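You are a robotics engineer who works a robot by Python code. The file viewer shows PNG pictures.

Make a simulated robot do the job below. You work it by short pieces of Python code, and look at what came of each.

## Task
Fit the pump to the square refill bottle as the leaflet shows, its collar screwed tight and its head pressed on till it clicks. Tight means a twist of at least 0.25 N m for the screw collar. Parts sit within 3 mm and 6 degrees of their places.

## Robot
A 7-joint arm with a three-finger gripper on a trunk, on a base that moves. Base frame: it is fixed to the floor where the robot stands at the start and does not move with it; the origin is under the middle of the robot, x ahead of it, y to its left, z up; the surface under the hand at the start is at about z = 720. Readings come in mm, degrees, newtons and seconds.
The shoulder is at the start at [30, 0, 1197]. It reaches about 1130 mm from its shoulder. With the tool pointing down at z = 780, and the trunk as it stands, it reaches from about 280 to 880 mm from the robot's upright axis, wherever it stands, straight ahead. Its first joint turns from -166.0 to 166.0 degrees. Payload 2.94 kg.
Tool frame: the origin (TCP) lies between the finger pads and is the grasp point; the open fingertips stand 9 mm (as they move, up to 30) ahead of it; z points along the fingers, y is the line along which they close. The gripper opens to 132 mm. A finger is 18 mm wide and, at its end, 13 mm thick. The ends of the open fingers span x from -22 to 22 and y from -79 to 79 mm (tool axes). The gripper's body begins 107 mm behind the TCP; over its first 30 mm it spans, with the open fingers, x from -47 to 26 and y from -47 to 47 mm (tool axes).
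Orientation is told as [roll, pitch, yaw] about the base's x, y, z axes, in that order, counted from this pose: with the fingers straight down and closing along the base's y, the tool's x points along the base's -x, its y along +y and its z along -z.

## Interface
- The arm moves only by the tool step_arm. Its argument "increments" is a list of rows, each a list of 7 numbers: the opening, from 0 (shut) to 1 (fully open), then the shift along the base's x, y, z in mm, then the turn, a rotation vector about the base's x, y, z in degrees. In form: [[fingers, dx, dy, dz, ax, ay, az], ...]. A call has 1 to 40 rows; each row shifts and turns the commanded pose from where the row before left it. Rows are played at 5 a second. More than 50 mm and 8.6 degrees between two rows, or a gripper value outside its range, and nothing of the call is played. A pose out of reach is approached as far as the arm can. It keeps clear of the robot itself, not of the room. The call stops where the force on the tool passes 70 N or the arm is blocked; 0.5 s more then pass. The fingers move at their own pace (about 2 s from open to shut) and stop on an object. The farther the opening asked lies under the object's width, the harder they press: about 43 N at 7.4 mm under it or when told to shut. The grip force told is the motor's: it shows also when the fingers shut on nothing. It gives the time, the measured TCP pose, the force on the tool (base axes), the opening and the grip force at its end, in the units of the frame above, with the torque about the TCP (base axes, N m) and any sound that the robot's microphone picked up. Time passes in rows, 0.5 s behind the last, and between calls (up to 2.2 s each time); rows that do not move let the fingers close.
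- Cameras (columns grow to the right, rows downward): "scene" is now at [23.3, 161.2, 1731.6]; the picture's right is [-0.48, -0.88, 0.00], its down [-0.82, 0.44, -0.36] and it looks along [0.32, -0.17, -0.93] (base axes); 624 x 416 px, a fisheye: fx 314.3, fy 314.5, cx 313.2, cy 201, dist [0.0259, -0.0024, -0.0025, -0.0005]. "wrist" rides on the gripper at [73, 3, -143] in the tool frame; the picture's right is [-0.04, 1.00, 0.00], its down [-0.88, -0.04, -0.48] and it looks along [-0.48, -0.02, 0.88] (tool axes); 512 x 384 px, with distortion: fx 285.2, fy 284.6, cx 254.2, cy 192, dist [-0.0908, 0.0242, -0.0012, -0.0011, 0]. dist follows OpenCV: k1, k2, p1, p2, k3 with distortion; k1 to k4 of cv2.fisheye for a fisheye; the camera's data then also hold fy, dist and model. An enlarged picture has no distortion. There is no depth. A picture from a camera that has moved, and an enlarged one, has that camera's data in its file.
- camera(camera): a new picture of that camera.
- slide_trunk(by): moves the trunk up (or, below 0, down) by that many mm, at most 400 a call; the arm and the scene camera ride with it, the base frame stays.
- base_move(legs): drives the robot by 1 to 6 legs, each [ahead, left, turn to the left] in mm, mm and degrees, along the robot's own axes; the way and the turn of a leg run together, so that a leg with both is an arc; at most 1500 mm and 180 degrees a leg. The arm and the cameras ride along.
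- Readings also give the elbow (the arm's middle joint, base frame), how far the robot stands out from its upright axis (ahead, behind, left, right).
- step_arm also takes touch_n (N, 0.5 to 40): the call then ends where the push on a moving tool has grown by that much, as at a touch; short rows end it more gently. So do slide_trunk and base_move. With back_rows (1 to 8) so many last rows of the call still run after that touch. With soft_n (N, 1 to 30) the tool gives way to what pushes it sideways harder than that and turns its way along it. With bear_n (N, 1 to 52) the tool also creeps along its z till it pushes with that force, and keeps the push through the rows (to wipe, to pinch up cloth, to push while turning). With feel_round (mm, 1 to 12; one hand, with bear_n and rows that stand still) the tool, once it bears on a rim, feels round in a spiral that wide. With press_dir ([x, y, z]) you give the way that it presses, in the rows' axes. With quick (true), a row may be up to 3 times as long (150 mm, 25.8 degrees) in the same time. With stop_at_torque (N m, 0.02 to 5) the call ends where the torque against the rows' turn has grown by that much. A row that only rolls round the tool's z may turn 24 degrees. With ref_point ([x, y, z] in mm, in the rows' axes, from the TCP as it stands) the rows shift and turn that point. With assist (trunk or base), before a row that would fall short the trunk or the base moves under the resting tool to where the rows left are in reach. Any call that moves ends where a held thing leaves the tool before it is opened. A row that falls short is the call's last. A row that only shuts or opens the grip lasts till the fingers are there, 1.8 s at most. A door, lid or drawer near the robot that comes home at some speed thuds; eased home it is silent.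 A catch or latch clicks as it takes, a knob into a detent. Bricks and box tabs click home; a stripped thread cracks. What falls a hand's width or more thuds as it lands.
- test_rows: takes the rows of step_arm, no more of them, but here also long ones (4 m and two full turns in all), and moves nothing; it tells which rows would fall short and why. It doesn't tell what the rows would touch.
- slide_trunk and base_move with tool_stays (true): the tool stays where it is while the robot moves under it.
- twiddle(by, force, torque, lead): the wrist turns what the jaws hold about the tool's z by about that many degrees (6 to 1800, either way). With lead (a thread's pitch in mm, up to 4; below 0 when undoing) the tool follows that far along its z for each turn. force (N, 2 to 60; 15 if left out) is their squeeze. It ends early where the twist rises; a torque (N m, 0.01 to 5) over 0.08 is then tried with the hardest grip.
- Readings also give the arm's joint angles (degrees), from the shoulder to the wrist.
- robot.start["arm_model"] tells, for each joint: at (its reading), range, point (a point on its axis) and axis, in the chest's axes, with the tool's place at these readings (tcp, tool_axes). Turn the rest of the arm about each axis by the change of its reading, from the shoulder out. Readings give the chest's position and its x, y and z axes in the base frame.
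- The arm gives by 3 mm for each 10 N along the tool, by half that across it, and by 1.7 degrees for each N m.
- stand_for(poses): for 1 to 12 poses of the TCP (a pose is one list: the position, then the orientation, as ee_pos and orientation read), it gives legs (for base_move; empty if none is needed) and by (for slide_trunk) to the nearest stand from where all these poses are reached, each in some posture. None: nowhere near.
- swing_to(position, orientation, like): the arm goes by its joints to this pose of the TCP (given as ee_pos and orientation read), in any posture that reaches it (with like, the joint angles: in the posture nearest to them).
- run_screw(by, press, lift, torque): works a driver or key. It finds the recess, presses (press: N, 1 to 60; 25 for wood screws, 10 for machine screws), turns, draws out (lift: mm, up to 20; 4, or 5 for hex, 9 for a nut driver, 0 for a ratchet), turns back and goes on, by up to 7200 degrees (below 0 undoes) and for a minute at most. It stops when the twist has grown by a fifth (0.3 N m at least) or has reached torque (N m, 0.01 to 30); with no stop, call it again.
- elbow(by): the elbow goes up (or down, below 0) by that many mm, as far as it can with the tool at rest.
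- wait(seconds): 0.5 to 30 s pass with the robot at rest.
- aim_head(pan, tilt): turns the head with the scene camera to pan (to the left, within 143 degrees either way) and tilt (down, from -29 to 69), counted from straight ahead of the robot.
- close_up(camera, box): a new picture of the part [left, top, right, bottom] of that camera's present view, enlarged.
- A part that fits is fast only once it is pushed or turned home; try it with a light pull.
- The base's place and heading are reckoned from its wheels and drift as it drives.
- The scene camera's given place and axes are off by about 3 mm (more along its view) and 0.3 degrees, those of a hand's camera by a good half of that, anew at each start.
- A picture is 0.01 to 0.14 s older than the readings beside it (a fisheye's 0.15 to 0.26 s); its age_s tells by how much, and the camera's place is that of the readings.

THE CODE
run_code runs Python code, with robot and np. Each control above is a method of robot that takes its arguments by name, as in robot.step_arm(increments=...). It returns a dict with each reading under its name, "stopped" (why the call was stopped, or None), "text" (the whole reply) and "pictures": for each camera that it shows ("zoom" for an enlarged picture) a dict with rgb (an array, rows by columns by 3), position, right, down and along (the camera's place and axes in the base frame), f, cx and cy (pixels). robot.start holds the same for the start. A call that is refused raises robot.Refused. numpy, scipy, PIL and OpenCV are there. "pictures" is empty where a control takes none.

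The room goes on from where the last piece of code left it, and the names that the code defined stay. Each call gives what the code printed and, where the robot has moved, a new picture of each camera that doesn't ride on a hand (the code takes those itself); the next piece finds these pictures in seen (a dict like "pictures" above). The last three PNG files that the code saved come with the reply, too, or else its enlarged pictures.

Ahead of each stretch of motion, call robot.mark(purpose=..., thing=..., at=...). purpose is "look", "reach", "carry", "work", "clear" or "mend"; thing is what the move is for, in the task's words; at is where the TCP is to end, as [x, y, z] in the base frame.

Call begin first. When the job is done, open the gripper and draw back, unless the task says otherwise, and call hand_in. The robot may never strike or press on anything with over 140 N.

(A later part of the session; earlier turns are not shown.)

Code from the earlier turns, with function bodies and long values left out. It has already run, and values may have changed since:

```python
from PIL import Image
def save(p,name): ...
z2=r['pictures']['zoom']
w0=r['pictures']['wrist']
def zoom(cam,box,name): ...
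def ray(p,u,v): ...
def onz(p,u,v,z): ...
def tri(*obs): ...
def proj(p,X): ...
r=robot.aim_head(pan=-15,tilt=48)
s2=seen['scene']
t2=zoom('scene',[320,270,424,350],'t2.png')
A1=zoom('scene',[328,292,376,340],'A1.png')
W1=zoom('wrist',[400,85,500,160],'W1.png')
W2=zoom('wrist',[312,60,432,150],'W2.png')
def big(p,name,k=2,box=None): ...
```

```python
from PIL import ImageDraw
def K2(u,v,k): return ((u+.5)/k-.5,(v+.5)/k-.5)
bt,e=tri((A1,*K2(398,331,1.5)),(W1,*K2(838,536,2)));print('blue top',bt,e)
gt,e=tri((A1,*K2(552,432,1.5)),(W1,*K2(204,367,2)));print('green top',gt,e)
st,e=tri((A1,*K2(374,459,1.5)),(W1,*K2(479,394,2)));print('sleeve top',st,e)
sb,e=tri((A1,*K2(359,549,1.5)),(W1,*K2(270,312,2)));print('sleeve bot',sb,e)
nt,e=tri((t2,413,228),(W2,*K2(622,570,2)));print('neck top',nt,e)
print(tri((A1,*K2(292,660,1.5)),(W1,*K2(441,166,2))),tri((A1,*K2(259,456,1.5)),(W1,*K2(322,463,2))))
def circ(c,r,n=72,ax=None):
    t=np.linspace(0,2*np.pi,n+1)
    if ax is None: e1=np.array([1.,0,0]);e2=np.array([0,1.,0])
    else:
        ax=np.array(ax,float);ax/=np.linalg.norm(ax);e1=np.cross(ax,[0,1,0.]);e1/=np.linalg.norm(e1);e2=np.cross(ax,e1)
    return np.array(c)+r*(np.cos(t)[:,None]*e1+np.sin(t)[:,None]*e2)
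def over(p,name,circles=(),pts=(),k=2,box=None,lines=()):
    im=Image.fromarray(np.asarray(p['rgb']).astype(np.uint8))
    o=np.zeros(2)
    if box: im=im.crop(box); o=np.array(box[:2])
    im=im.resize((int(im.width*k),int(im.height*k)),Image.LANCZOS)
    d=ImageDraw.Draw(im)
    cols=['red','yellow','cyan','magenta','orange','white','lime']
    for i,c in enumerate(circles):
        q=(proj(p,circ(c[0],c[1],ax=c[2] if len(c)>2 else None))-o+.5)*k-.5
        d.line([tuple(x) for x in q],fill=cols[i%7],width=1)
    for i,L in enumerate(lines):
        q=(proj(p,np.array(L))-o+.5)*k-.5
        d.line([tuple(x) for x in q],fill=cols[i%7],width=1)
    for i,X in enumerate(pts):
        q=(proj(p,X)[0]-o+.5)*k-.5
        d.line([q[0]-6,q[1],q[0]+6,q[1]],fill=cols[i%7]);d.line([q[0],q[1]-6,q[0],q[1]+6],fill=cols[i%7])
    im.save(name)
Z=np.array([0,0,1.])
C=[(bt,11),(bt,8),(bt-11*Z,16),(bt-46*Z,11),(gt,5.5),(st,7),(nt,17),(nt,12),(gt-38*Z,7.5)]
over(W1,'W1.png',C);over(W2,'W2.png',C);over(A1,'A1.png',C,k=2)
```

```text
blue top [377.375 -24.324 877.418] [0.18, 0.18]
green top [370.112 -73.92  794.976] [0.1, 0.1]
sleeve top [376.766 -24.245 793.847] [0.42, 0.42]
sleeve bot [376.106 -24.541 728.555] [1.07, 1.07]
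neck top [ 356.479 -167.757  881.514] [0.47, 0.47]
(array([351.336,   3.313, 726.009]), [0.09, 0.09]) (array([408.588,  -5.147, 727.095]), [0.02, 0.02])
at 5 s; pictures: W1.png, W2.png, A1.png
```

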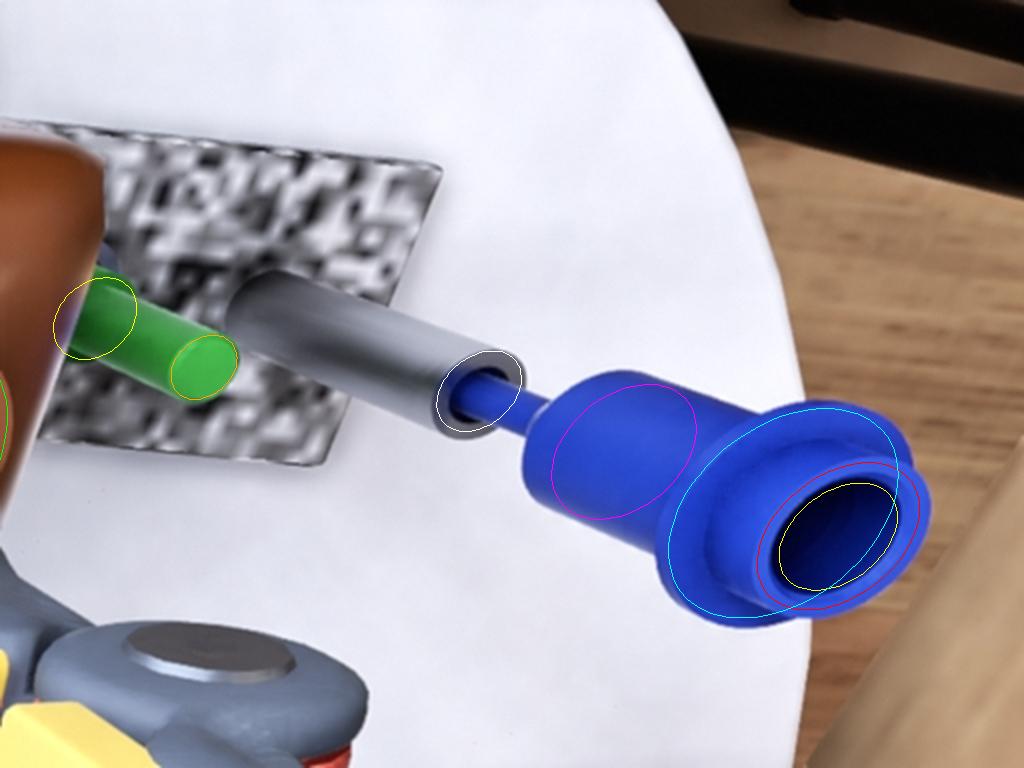

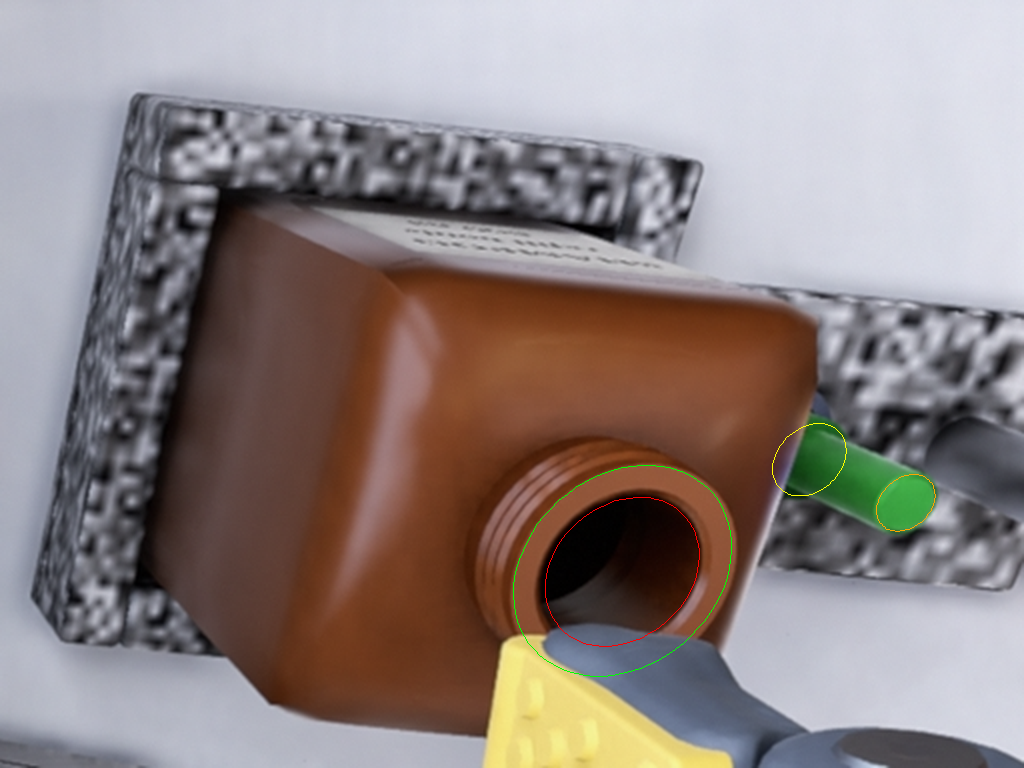

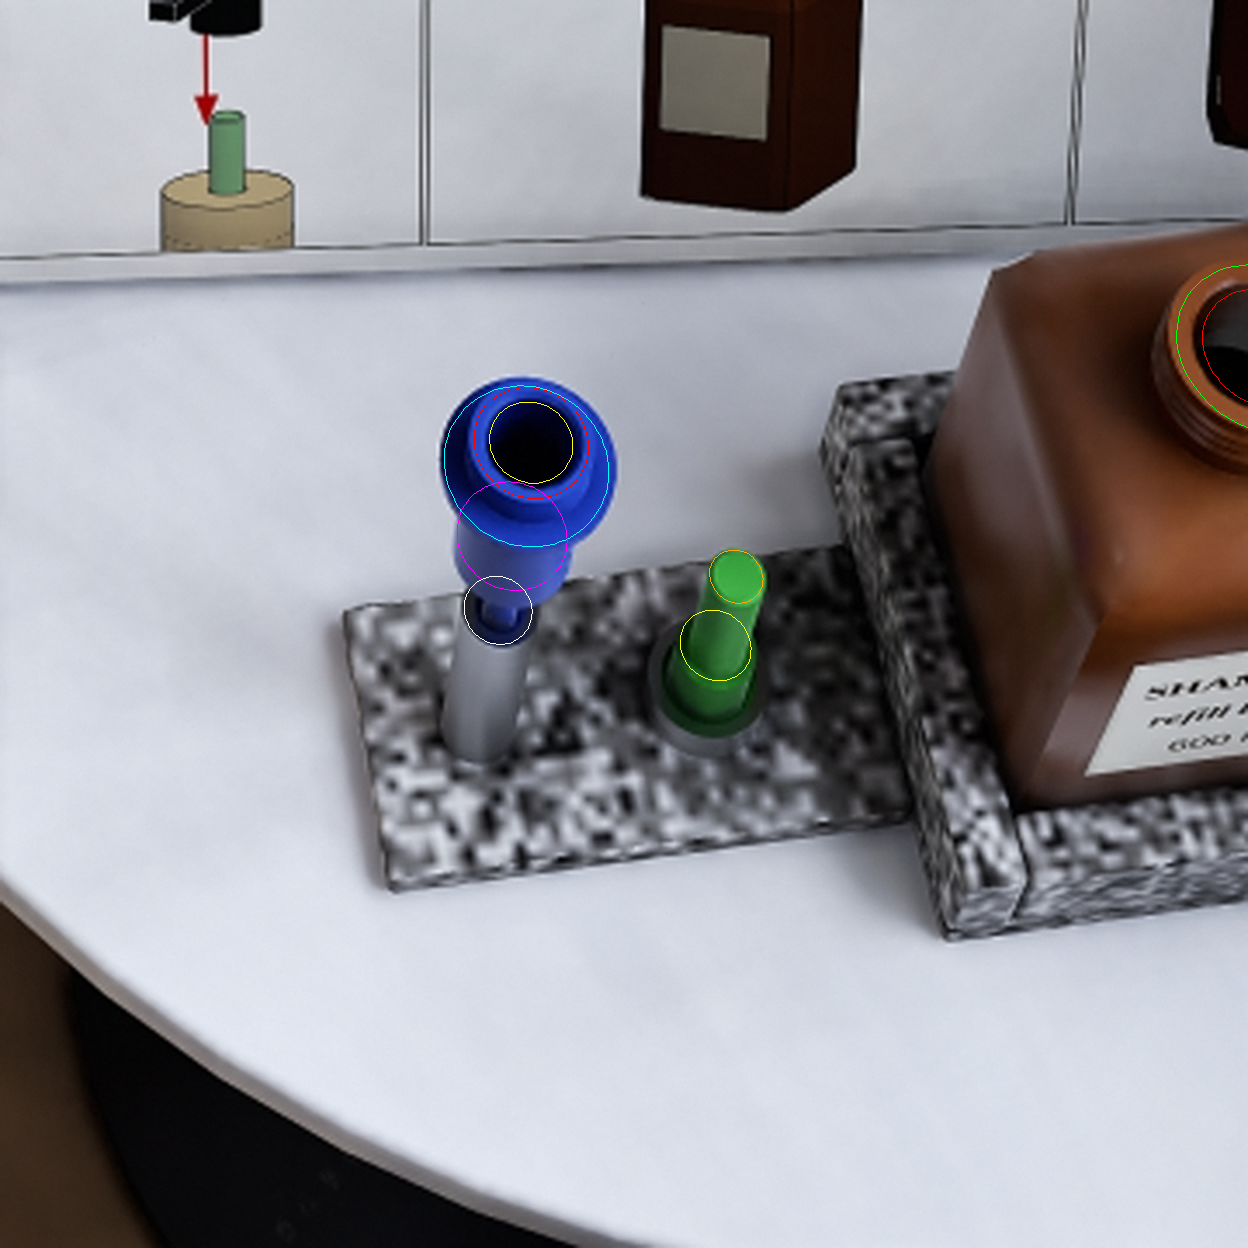

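```python
from scipy.spatial.transform import Rotation as Rot
R0=np.diag([-1.,1,-1])
def Rof(o): return Rot.from_euler('xyz',o,degrees=True)
last=robot.start
LOG=[]
def brief(r):
    ks=['clock','stopped','ee_pos','orientation','force','moment','grip_width','gripper_force','joint angles']
    print({k:r.get(k) for k in ks})
    known=('clock','ee_pos','orientation','force:','moment','grip_width','gripper_force','joint angles','elbow','trunk travel','robot x','stands out','chest','head pan')
    for l in r['text'].split('\n'):
        if not l.startswith(known): print('  >',l)
def rows_to(p,o,g,n=None,speed=35,frm=None,ease=True):
    p0=np.array(last['ee_pos'] if frm is None else frm[0],float); o0=last['orientation'] if frm is None else frm[1]
    d=np.array(p,float)-p0
    rv=(Rof(o)*Rof(o0).inv()).as_rotvec(degrees=True) if o is not None else np.zeros(3)
    if n is None: n=int(max(2,np.ceil(np.linalg.norm(d)/speed*1.5),np.ceil(np.linalg.norm(rv)/8*1.5)))
    t=np.linspace(0,1,n+1); s=3*t**2-2*t**3 if ease else t
    return [[float(g)]+list(map(float,d*x))+list(map(float,rv*x)) for x in np.diff(s)]
def step(rows,**kw):
    global last
    r=robot.step_arm(increments=rows,**kw); last=r; LOG.append(r); brief(r); return r
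def G(mm): return mm/132.
tgt=[377.4,-24,945]
rows=rows_to(tgt,[0,0,-8],G(42))
print(robot.test_rows(increments=rows)['text'])
robot.mark(purpose='reach',thing='pump body',at=[377.4,-24,898])
r=step(rows)
print(r['pictures'].keys())
w=robot.camera(camera='wrist')['pictures']['wrist'];big(w,'w.png',2)
```

```text
every row is in reach
{'clock': 9.4, 'stopped': None, 'ee_pos': [377.8, -25.2, 946.6], 'orientation': [-0.3, 0.1, -7.9], 'force': [0.7, 0.2, 0.0], 'moment': [0.0, -0.02, -0.01], 'grip_width': 42.0, 'gripper_force': 0.0, 'joint angles': [3.9, -4.3, 39.3, 122.1, -0.5, 22.9, 4.6]}
  > joints allow a turn about the tool's z of: [160.0, -170.0]
dict_keys([])
at 9 s; pictures: scene, w.png
```

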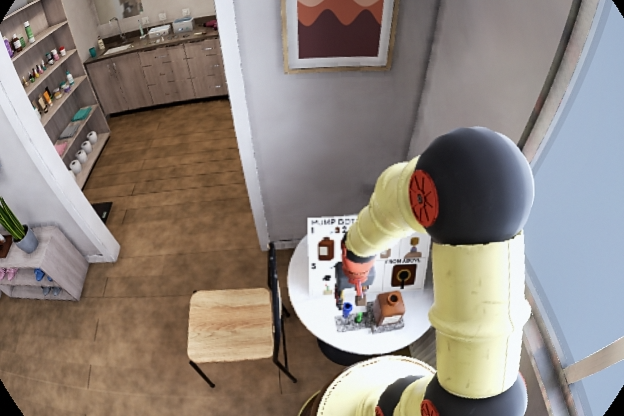

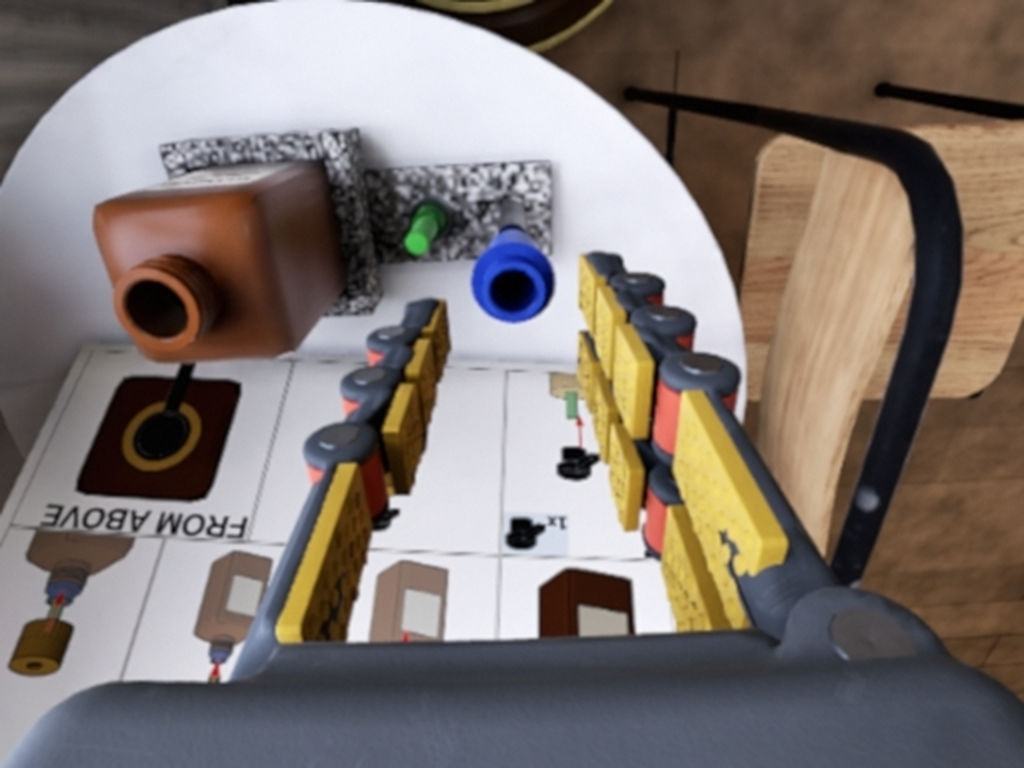

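```python
r=robot.camera(camera='wrist'); print(r['text'], r.keys())
V1=zoom('wrist',[190,90,330,195],'V1.png');big(V1,'V1.png',2)
print({k:v for k,v in V1.items() if k!='rgb'})
V2=zoom('wrist',[40,110,130,185],'V2.png');big(V2,'V2.png',2)
S1=zoom('scene',[325,270,385,330],'S1.png');big(S1,'S1.png',1.5)
```

```text
taken dict_keys(['stopped', 'text', 'taken', 'pictures'])
{'position': array([ 306.9,  -10.1, 1089.5]), 'right': array([ 0.183,  0.983, -0.004]), 'down': array([ 0.866, -0.159,  0.475]), 'along': array([ 0.466, -0.09 , -0.88 ]), 'f': 1023.4, 'cx': 234.1, 'cy': 373.0, 'age_s': 0.045}
at 9 s; pictures: V1.png, V2.png, S1.png
```

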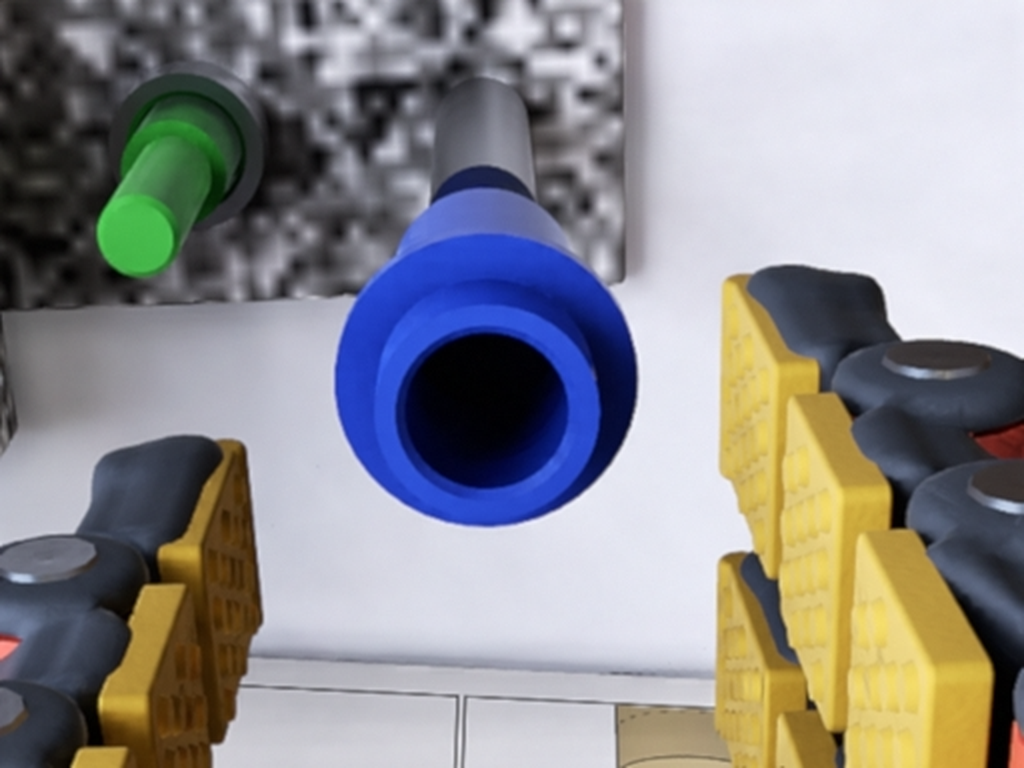

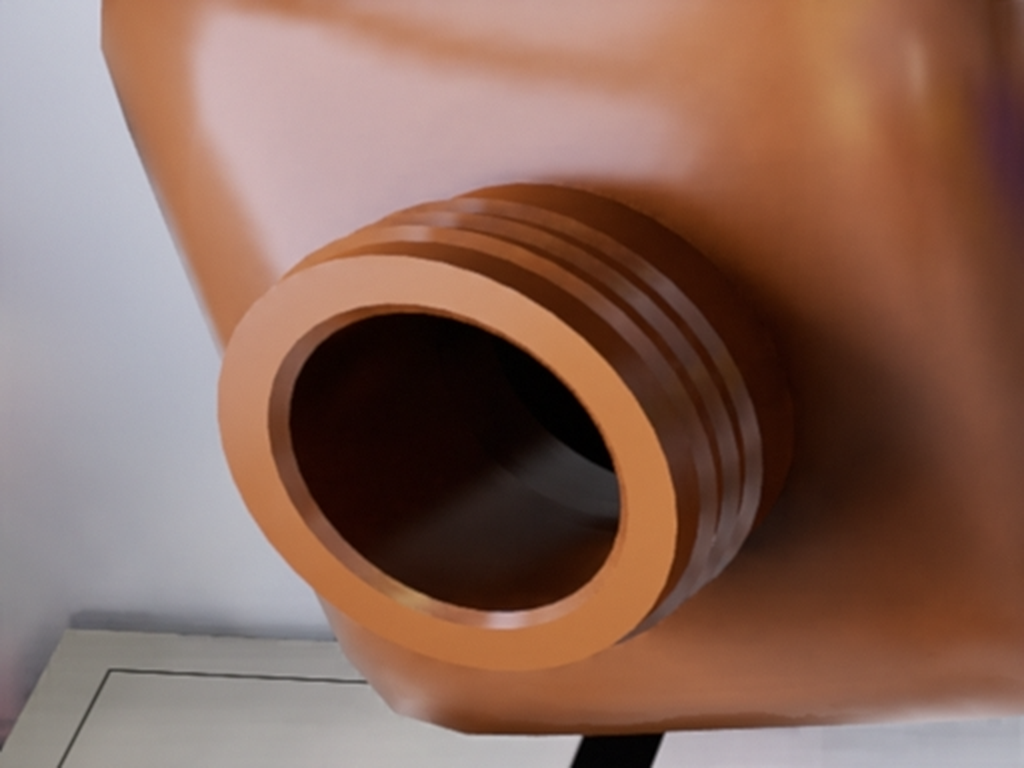

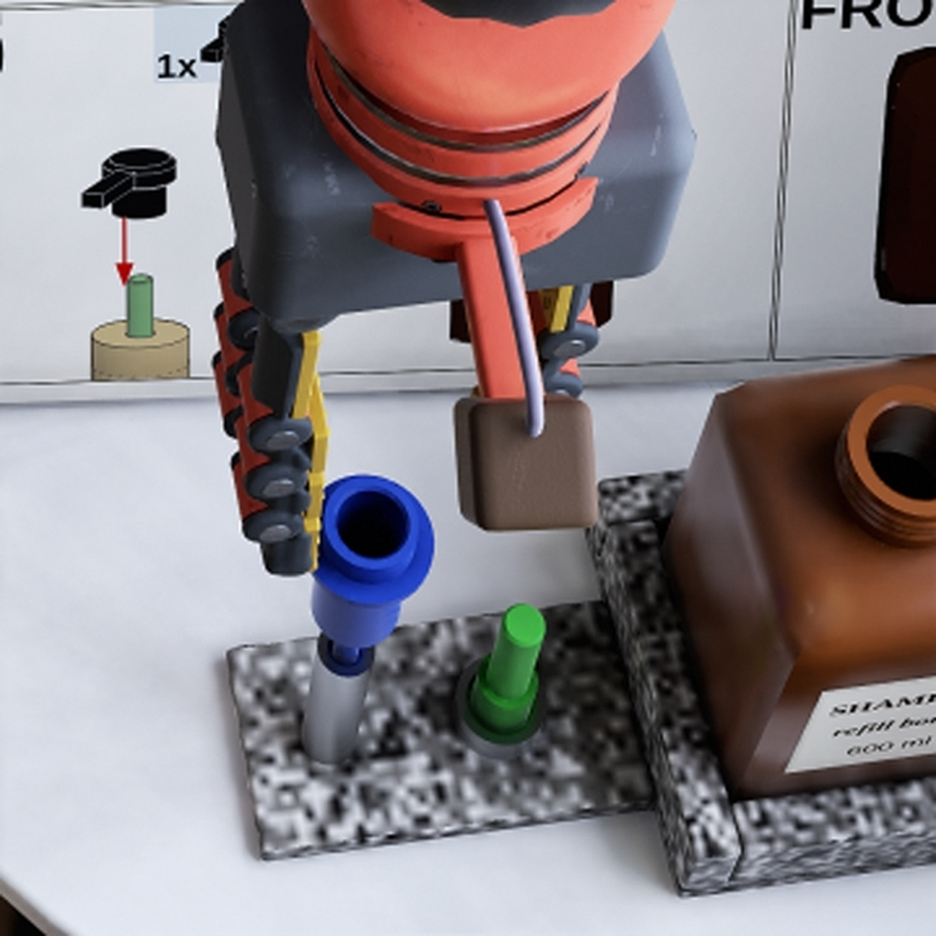

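```python
from scipy.optimize import least_squares
from scipy.ndimage import map_coordinates, gaussian_filter
def toolR(r): return Rof(r['orientation']).as_matrix()@R0
def intool(p,r):
    R=toolR(r); q=dict(p); q['position']=R.T@(np.array(p['position'])-np.array(r['ee_pos']))
    for k in('right','down','along'): q[k]=R.T@np.array(p[k])
    return q
def fitcirc(obs,c0,r0,fixr=False,fixz=False):
    # obs: list of (pic,[(u,v)...])
    def f(x):
        c=np.array([x[0],x[1],c0[2] if fixz else x[2]]); rr=r0 if fixr else x[3]
        return [np.linalg.norm((onz(p,u,v,c[2])-c)[:2])-rr for p,P in obs for u,v in P]
    s=least_squares(f,[*c0,r0],loss='soft_l1',f_scale=.2)
    return s.x,float(np.sqrt(np.mean(s.fun**2)))
def KK(P,k): return [K2(u,v,k) for u,v in P]
nV2=KK([(219,400),(400,256),(677,510),(505,670),(290,275),(620,643),(300,578),(590,345)],2)
nW2=KK([(511,590),(738,555),(640,460),(550,500),(710,490),(715,618)],2)
print('neck',fitcirc([(V2,nV2),(W2,nW2)],nt,18))
bV1=KK([(374,415),(600,410),(487,304),(487,527),(408,334),(567,334),(408,494),(567,492)],2)
bW1=KK([(931,510),(751,570),(865,456),(812,618),(900,582),(790,490)],2)
print('blue',fitcirc([(V1,bV1),(W1,bW1)],bt,12))
print('green',tri((V1,*K2(136,235,2)),(W1,*K2(204,367,2))))
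r1=last
T1=intool(V1,r1); print(T1['position'])
def onax(p,u,v,ax,val):
    o,d=ray(p,u,v); return o+d*(val-o[ax])/d[ax]
for nm,(u,v),x in [('F1 near',(723,279),22),('F1 far',(721,470),4),('F2 near',(719,558),-4),('F2 far',(715,725),-22),('T near',(245,443),9),('T far',(263,622),-9)]:
    print(nm,onax(T1,*K2(u,v,2),0,x), onax(T1,*K2(u,v,2),2,30))
print(tri((V1,*K2(723,279,2)),(S1,*K2(318,569,1.5))))
```

```text
neck (array([ 359.266, -166.188,  879.004,   17.942]), 0.8401216534117563)
blue (array([379.807, -22.6  , 876.25 ,  12.425]), 0.8774707527970357)
green (array([371.468, -72.591, 792.804]), [0.85, 0.85])
[  72.552    4.464 -142.799]
F1 near [22.    24.727 34.998] [23.421 24.158 30.   ]
F1 far [ 4.    24.825 35.469] [ 6.103 24.2   30.   ]
F2 near [-4.    24.534 33.613] [-2.432 24.123 30.   ]
F2 far [-22.     24.428  34.278] [-19.716  23.946  30.   ]
T near [  9.    -18.686  34.549] [ 10.63  -18.092  30.   ]
T far [ -9.    -18.74   34.569] [ -6.899 -18.142  30.   ]
(array([355.965,   1.339, 918.711]), [1.22, 1.22])
at 9 s; pictures: none, as the robot has not moved
```

```python
def camR(p):
    M=np.array([p['right'],p['down'],p['along']]).T
    U,_,Vt=np.linalg.svd(M); return U@Vt
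Rt0=toolR(robot.start); RC=Rt0.T@camR(w0); TC=Rt0.T@(w0['position']-np.array(robot.start['ee_pos']))
print(TC)
def tool_of(p):
    R=camR(p)@RC.T; return np.array(p['position'])-R@TC, R
def ori_of(R): return Rot.from_matrix(R@R0).as_euler('xyz',degrees=True)
tp,tR=tool_of(V1); print(tp,ori_of(tR))
def edgefit(p,c,r,w=1.2,ang=(0,360),sign=0,fixr=False,it=2,ch=None):
    im=np.asarray(p['rgb']).astype(float); im=np.stack([gaussian_filter(im[...,i],.8) for i in range(3)],-1)
    c=np.array(c,float)
    for _ in range(it):
        P=[]
        for a in np.radians(np.arange(ang[0],ang[1],4)):
            s=np.linspace(r-w,r+w,61); X=c+s[:,None]*np.array([np.cos(a),np.sin(a),0]); q=proj(p,X)
            if q.min()<1 or q[:,0].max()>im.shape[1]-2 or q[:,1].max()>im.shape[0]-2: continue
            v=np.stack([map_coordinates(im[...,i],[q[:,1],q[:,0]],order=1) for i in range(3)],-1)
            gv=gaussian_filter(np.gradient(v,axis=0),(2,0))
            g=np.linalg.norm(gv,axis=1) if sign==0 else sign*(gv@np.array(ch if ch is not None else [1,1,1.]))
            i=np.argmax(g)
            if 1<i<59: P.append(X[i,:2])
        P=np.array(P)
        s=least_squares(lambda x:np.linalg.norm(P-x[:2],axis=1)-(r if fixr else x[2]),[c[0],c[1],r],loss='cauchy',f_scale=.12)
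        c[:2]=s.x[:2]; r=r if fixr else s.x[2]; w*=.6
    return c,r,float(np.median(np.abs(s.fun))),len(P)
OBS=[]
def addc(name,p,cam,uv,z,r,**kw):
    c,rr,e,n=edgefit(p,onz(p,*uv,z),r,**kw); q=proj(p,c)[0]
    print(name,cam,c,round(rr,2),round(e,2),n); OBS.append((name,p,cam,q)); return c,rr
a=addc('blue',V1,'w',K2(487,414,2),877,12.2,w=.8)
b=addc('blue',W1,'w',K2(840,536,2),877,12.2,w=.8)
addc('blue',A1,'s',K2(398,331,1.5),877,12.2,w=1)
addc('blue',z2,'s',(131,314),877,12.2,w=1)
c=addc('neck',V2,'w',K2(448,462,2),880,17.9,w=.8)
addc('neck',W2,'w',K2(622,570,2),880,17.9,w=.8,ang=(60,300))
addc('neck',t2,'s',(413,228),880,17.9,w=1)
addc('neck',z2,'s',(417,214),880,17.9,w=1)
addc('green',V1,'w',K2(136,235,2),794,5.5,w=.8)
addc('green',W1,'w',K2(204,367,2),794,5.5,w=.8)
addc('green',A1,'s',K2(552,432,1.5),794,5.5,w=.8)
over(V1,'V1.png',[a]);over(W1,'W1.png',[b]);over(V2,'V2.png',[c])
```

```text
[  73.449    3.249 -142.867]
[379.096 -23.947 946.629] [-0.164  0.011 -8.005]
blue w [379.631 -22.561 877.   ] 12.25 0.03 73
blue w [377.722 -23.533 877.   ] 12.14 0.06 85
blue s [378.069 -24.749 877.   ] 12.31 0.09 75
blue s [377.333 -20.956 877.   ] 12.21 0.07 77
neck w [ 359.134 -165.501  880.   ] 17.74 0.02 89
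neck w [ 357.297 -166.894  880.   ] 17.72 0.03 60
neck s [ 357.967 -167.73   880.   ] 17.7 0.07 78
neck s [ 357.559 -163.655  880.   ] 17.67 0.07 84
green w [372.287 -72.775 794.   ] 5.49 0.12 77
green w [370.343 -73.488 794.   ] 5.95 0.09 83
green s [370.325 -74.15  794.   ] 6.0 0.08 86
at 9 s; pictures: V1.png, W1.png, V2.png
```

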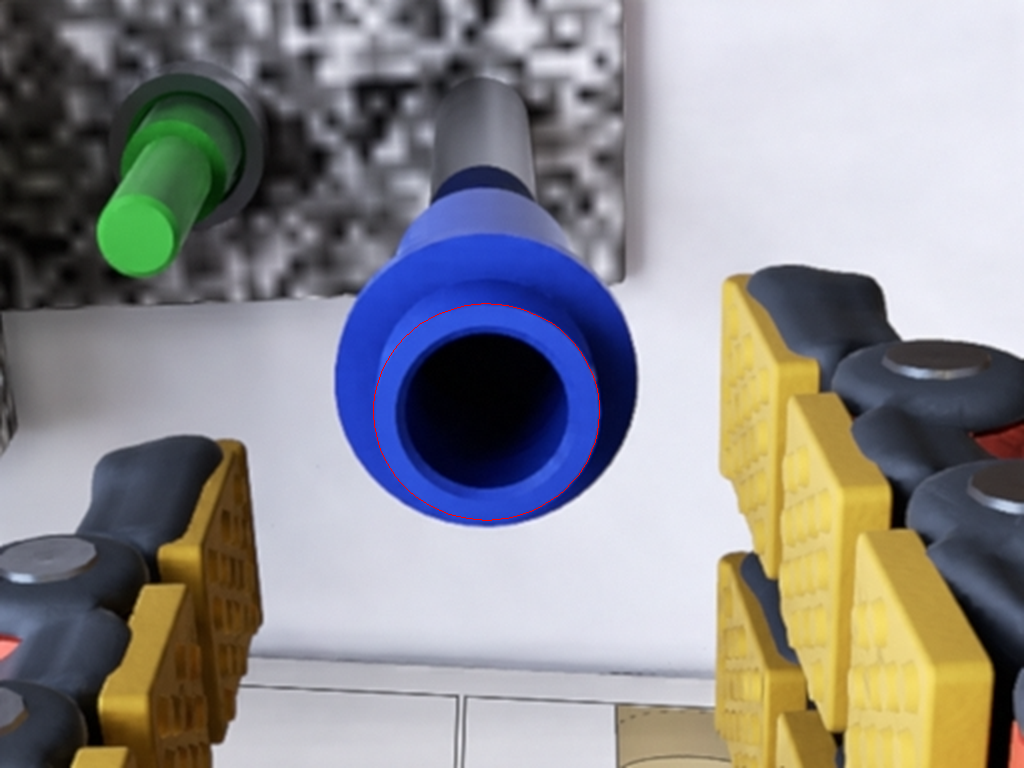

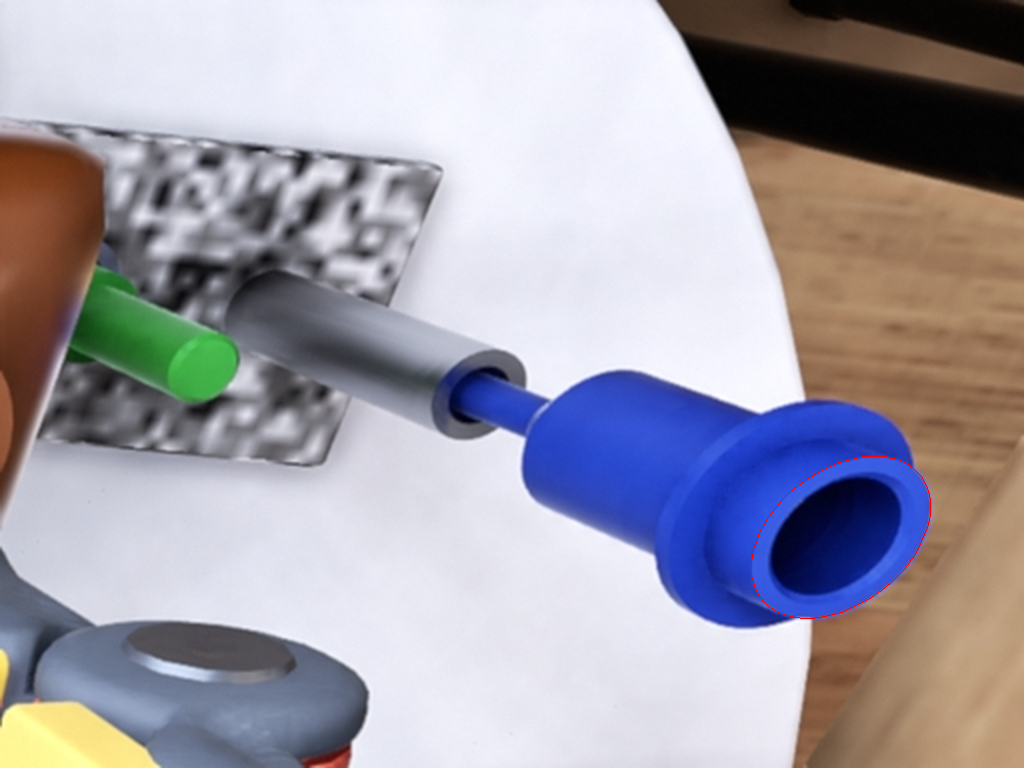

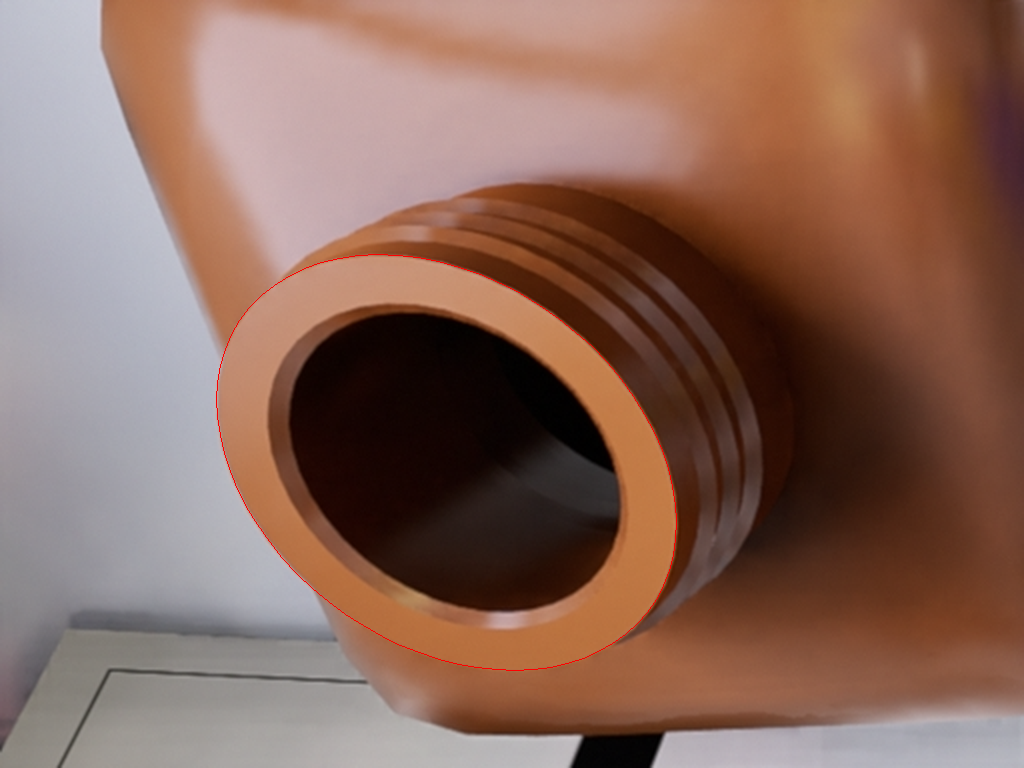

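```python
DW=np.zeros(6)
def cor(p,d=None):
    d=DW if d is None else d
    R=camR(p); q=dict(p); q['position']=np.array(p['position'])+R@d[:3]
    R2=R@Rot.from_rotvec(d[3:],degrees=True).as_matrix()
    q['right'],q['down'],q['along']=R2.T; return q
def intool(p,d=None):
    q=dict(p); q['position']=TC; q['right'],q['down'],q['along']=RC.T
    return cor(q,d)
FT=[(V1,K2(723,276,2),22,21),(V1,K2(721,474,2),4,21),(V1,K2(719,554,2),-4,21),(V1,K2(715,730,2),-22,21),(V1,K2(245,440,2),9,-21),(V1,K2(263,626,2),-9,-21)]
def BA():
    names=sorted({o[0] for o in OBS if o[2]=='w'})
    poses=sorted({tuple(o[1]['position']) for o in OBS if o[2]=='w'})
    x0=np.r_[np.zeros(6),29.5,np.concatenate([tri(*[(o[1],*o[3]) for o in OBS if o[0]==n])[0] for n in names]),np.zeros(6*len(poses))]
    def f(x):
        d=x[:6]; res=list(d[:3]/np.array([1.5,1.5,2]))+list(d[3:]/.17)+[(x[6]-29.5)/.7]
        pe=x[7+3*len(names):].reshape(-1,6); res+=list((pe/np.array([.4,.4,.4,.05,.05,.05])).ravel())
        for n,p,cam,q in OBS:
            if cam!='w': continue
            i=names.index(n); X=x[7+3*i:10+3*i]
            res+=list((proj(cor(p,d+pe[poses.index(tuple(p['position']))]),X)[0]-q)/p['f']/.0006)
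        for p,q,xx,yy in FT: res+=list((proj(intool(p,d),[xx,yy,x[6]])[0]-q)/p['f']/.002)
        return res
    s=least_squares(f,x0); cov=np.linalg.inv(s.jac.T@s.jac); sd=np.sqrt(np.diag(cov))
    print('d',s.x[:7],'cost',s.cost)
    P={n:s.x[7+3*i:10+3*i] for i,n in enumerate(names)}
    for i,n in enumerate(names): print(n,P[n],sd[7+3*i:10+3*i])
    return s.x[:6],P
DW,P=BA()
cV1=cor(V1);cW1=cor(W1)
b=P['blue']
for dz in (8,9,10,11,12,13):
    print(dz,edgefit(cV1,b-dz*Z,17.3,w=1,ang=(110,250)),edgefit(cV1,b-dz*Z,12.2,w=.8,ang=(130,230),fixr=True))
print(edgefit(cV1,b,9.3,w=.5),edgefit(cV1,b-1*Z,8.5,w=.5,sign=1))
print(edgefit(cor(V2),P['neck'],13.7,w=.5),edgefit(cor(V2),P['neck']-Z,12.7,w=.5,ang=(200,380)))
```

```text
d [-1.187  2.255  1.372 -0.167 -0.068  0.107 29.585] cost 3.198062370607601
blue [382.608 -24.553 876.453] [0.774 0.498 1.822]
green [375.258 -74.852 793.667] [0.781 0.72  1.799]
neck [ 361.828 -168.063  879.187] [0.633 0.732 1.286]
8 (array([382.258, -24.504, 868.453]), np.float64(17.16285570375096), 0.03604213839495074, 35) (array([382.165, -24.437, 868.453]), 12.2, 0.03809351580685849, 23)
9 (array([382.593, -24.561, 867.453]), np.float64(17.246509685818673), 0.03895846659514035, 35) (array([382.431, -24.49 , 867.453]), 12.2, 0.04376253482388215, 23)
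10 (array([382.915, -24.621, 866.453]), np.float64(17.316527222588768), 0.03708137353114438, 35) (array([382.716, -24.534, 866.453]), 12.2, 0.038191496291516636, 22)
11 (array([383.239, -24.671, 865.453]), np.float64(17.387119869691343), 0.04319754222636618, 35) (array([382.999, -24.588, 865.453]), 12.2, 0.03182371711302068, 23)
12 (array([383.571, -24.725, 864.453]), np.float64(17.465575918401264), 0.035885699856805786, 35) (array([383.271, -24.653, 864.453]), 12.2, 0.03838932544531204, 23)
13 (array([383.585, -24.813, 863.453]), np.float64(17.388499592277586), 0.0681558144409351, 19) (array([382.998, -23.877, 863.453]), 12.2, 0.13669029494061036, 14)
(array([382.449, -24.523, 876.453]), np.float64(8.84619521473786), 0.023284602885651928, 90) (array([382.787, -24.586, 875.453]), np.float64(8.899281969919143), 0.02345398406101129, 90)
(array([ 362.027, -168.284,  879.187]), np.float64(13.85990635059364), 0.057403708362835815, 78) (array([ 362.021, -168.149,  878.187]), np.float64(12.884048712335401), 0.015986777202703806, 45)
at 9 s; pictures: none, as the robot has not moved
```

```python
def now():
    p=robot.camera(camera='wrist')['pictures']['wrist']; t,R=tool_of(p); return t,ori_of(R)
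cur=now(); print(cur)
rows=rows_to([382.6,-24.6,898.6],[0,0,-8],G(38),n=5,frm=cur)+[[G(38),0,0,0,0,0,0]]
r=step(rows)
V3=zoom('wrist',[190,105,330,210],'V3.png'); print(now())
c=edgefit(cor(V3),P['blue'],12.2,w=.8);print(c)
over(cor(V3),'V3.png',[(P['blue'],12.2),(P['blue']-9.3*Z,17.25)])
```

```text
(array([379.096, -23.947, 946.629]), array([-0.164,  0.011, -8.005]))
{'clock': 10.9, 'stopped': None, 'ee_pos': [380.7, -25.0, 897.2], 'orientation': [0.1, -0.2, -8.1], 'force': [-0.2, -0.5, -1.0], 'moment': [0.0, 0.01, -0.01], 'grip_width': 38.0, 'gripper_force': 0.1, 'joint angles': [4.2, 0.9, 43.3, 119.3, 0.4, 16.1, 3.4]}
  > joints allow a turn about the tool's z of: [170.0, -170.0]
(array([381.128, -23.787, 898.738]), array([ 0.147, -0.243, -8.021]))
(array([382.277, -24.817, 876.453]), np.float64(11.73349436715288), 0.1301005956835919, 40)
at 11 s; pictures: scene, V3.png
```

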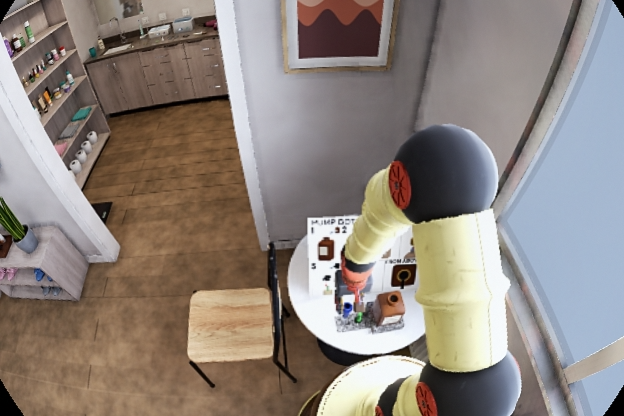

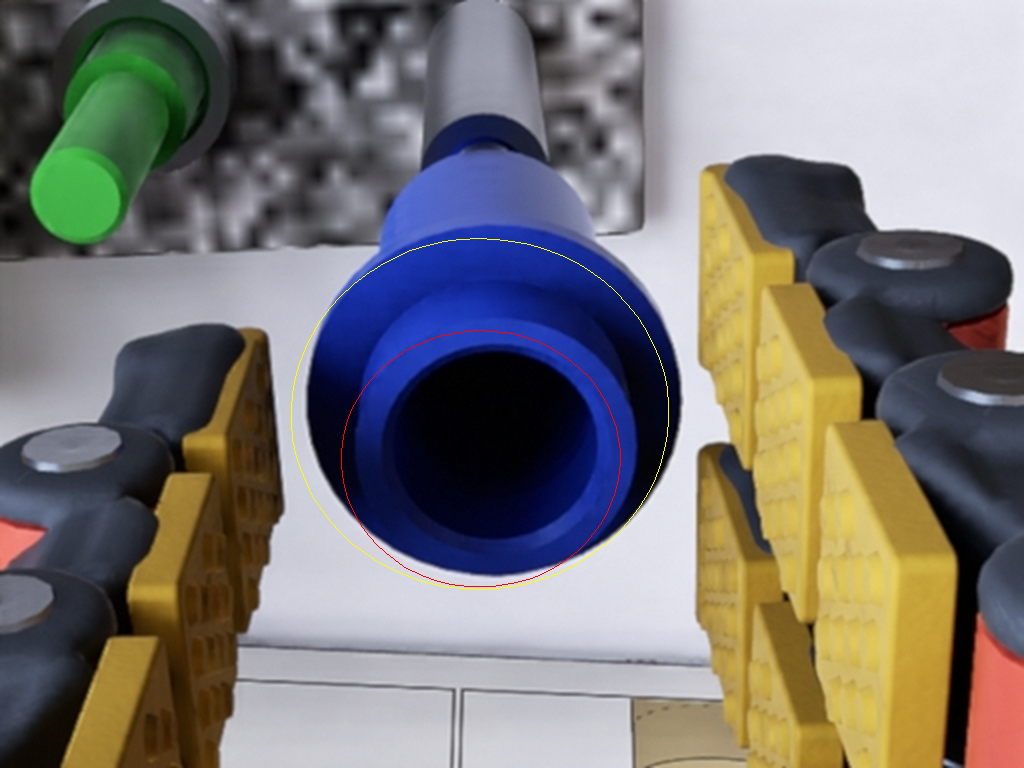

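```python
addc('blue',V3,'w',K2(496,444,2),877,12.2,w=.8)
addc('green',V3,'w',K2(78,195,2),794,5.5,w=.6)
r=step([[G(12),0,0,0,0,0,0]]*2)
V4=zoom('wrist',[190,105,330,210],'V4.png'); print(now()); big(V4,'V4.png')
S=zoom('scene',[325,280,385,340],'S1.png');big(S,'S1.png',1.5)
```

```text
blue w [378.673 -21.127 877.   ] 12.2 0.03 79
green w [371.241 -71.201 794.   ] 5.54 0.09 69
{'clock': 12.2, 'stopped': None, 'ee_pos': [380.4, -25.1, 897.5], 'orientation': [0.0, -0.2, -8.1], 'force': [0.9, -0.5, 2.5], 'moment': [0.14, -0.02, 0.0], 'grip_width': 23.3, 'gripper_force': 42.9, 'joint angles': [4.2, 0.9, 43.3, 119.3, 0.0, 16.2, 3.9]}
  > mean force: [-0.12, -0.27, 1.43]
  > joints allow a turn about the tool's z of: [170.0, -170.0]
(array([380.868, -23.944, 899.081]), array([ 0.04 , -0.194, -8.028]))
at 12 s; pictures: scene, V4.png, S1.png
```

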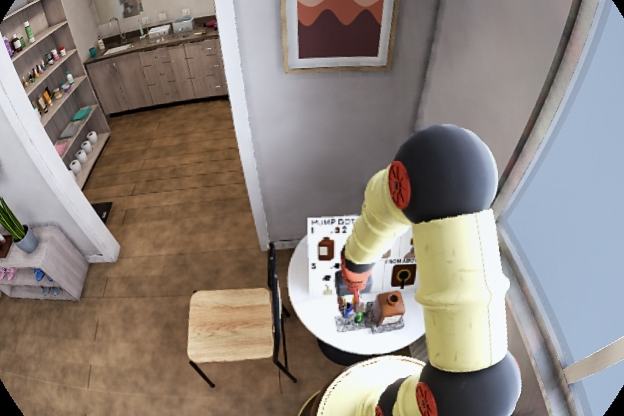

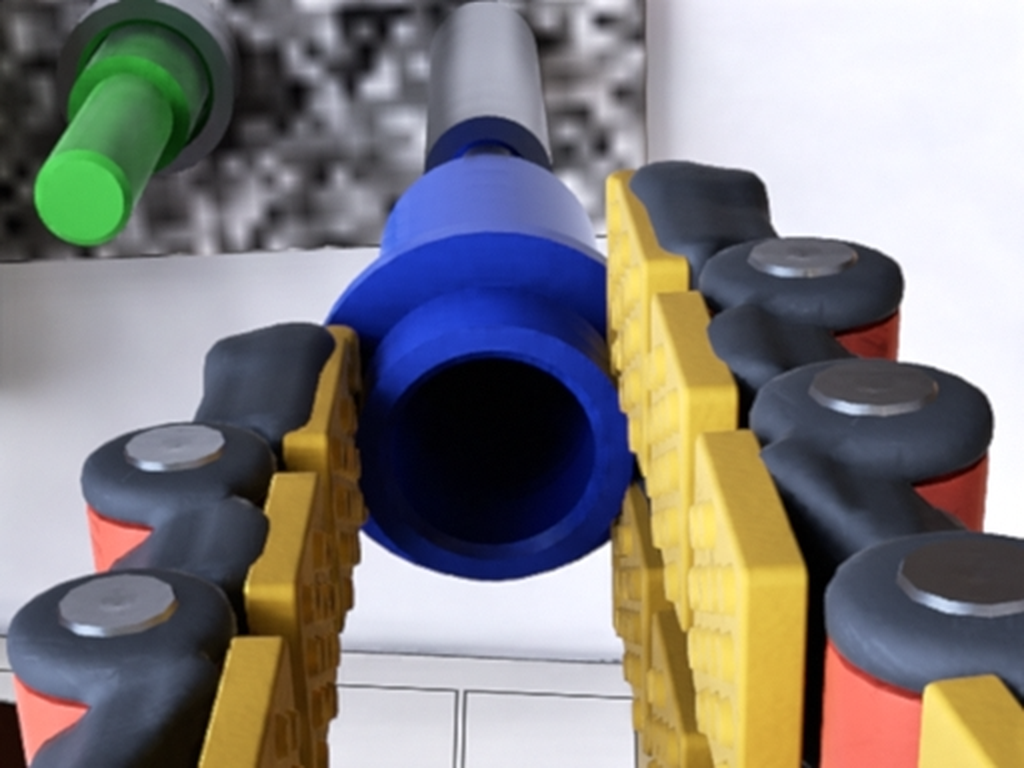

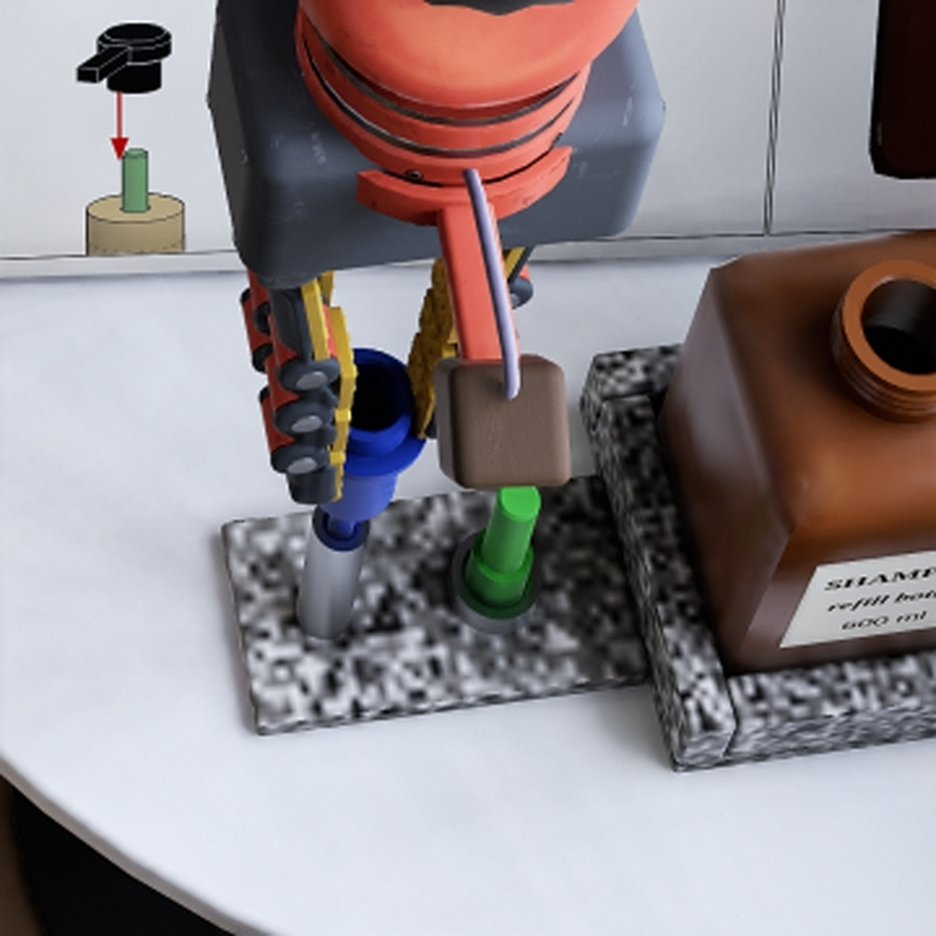

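```python
def path(wps,g,o=None,vmax=30,blend=25,frm=None,acc=12,hold=1,orange=(0,1)):
    # smooth path through waypoints; vmax mm/row
    p0=np.array(last['ee_pos'] if frm is None else frm[0],float); o0=last['orientation'] if frm is None else frm[1]
    W=[p0]+[np.array(w,float) for w in wps]; pts=[W[0]]
    for i in range(1,len(W)-1):
        a,b,c=W[i-1],W[i],W[i+1]; la,lc=np.linalg.norm(b-a),np.linalg.norm(c-b)
        bl=blend[i-1] if hasattr(blend,'__len__') else blend
        ra=min(bl,la*(.9 if i==1 else .5)); rc=min(bl,lc*(.9 if i==len(W)-2 else .5))
        s,e=b+(a-b)/la*ra,b+(c-b)/lc*rc
        pts+=[(1-t)**2*s+2*t*(1-t)*b+t*t*e for t in np.linspace(0,1,15)]
    pts=np.array(pts+[W[-1]]); L=np.r_[0,np.cumsum(np.linalg.norm(np.diff(pts,axis=0),axis=1))]
    rv=(Rof(o)*Rof(o0).inv()).as_rotvec(degrees=True) if o is not None else np.zeros(3)
    n=1
    while True:
        v=np.array([min(vmax,acc*(i+.7),acc*(n-i-.4)) for i in range(n)])
        if v.sum()>=L[-1]:
            s=np.r_[0,np.cumsum(v)]/v.sum(); so=np.clip((s-orange[0])/(orange[1]-orange[0]),0,1)
            if np.diff(so).max()*np.linalg.norm(rv)<8.3: break
        n+=1
    Q=np.stack([np.interp(s*L[-1],L,pts[:,k]) for k in range(3)],1)
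    return [[float(g)]+list(map(float,d))+list(map(float,rv*x)) for d,x in zip(np.diff(Q,axis=0),np.diff(so))]+[[float(g),0,0,0,0,0,0]]*hold
p=np.array(last['ee_pos'])
NK=np.array([361.3,-168.5,879.])
robot.mark(purpose='carry',thing='pump body',at=[361.3,-168.5,912])
rows=path([p+[0,0,178],[NK[0],NK[1],p[2]+178]],G(12),o=[0,0,-8],blend=55,vmax=32,acc=8)
print(len(rows))
r=step(rows)
V5=zoom('wrist',[190,80,330,200],'V5.png'); print(now()); big(V5,'V5.png')
S5=zoom('scene',[365,250,435,320],'S1.png');big(S5,'S1.png',1.5)
```

```text
15
{'clock': 15.7, 'stopped': None, 'ee_pos': [361.1, -169.0, 1076.4], 'orientation': [0.1, 0.2, -7.9], 'force': [-0.4, 0.3, -0.1], 'moment': [-0.02, -0.03, -0.02], 'grip_width': 23.3, 'gripper_force': 42.8, 'joint angles': [27.2, -11.9, 28.3, 120.6, 0.2, 43.0, -19.3]}
  > joints allow a turn about the tool's z of: [190.0, -150.0]
(array([ 362.023, -167.817, 1075.415]), array([ 0.167,  0.008, -7.993]))
at 16 s; pictures: scene, V5.png, S1.png
```

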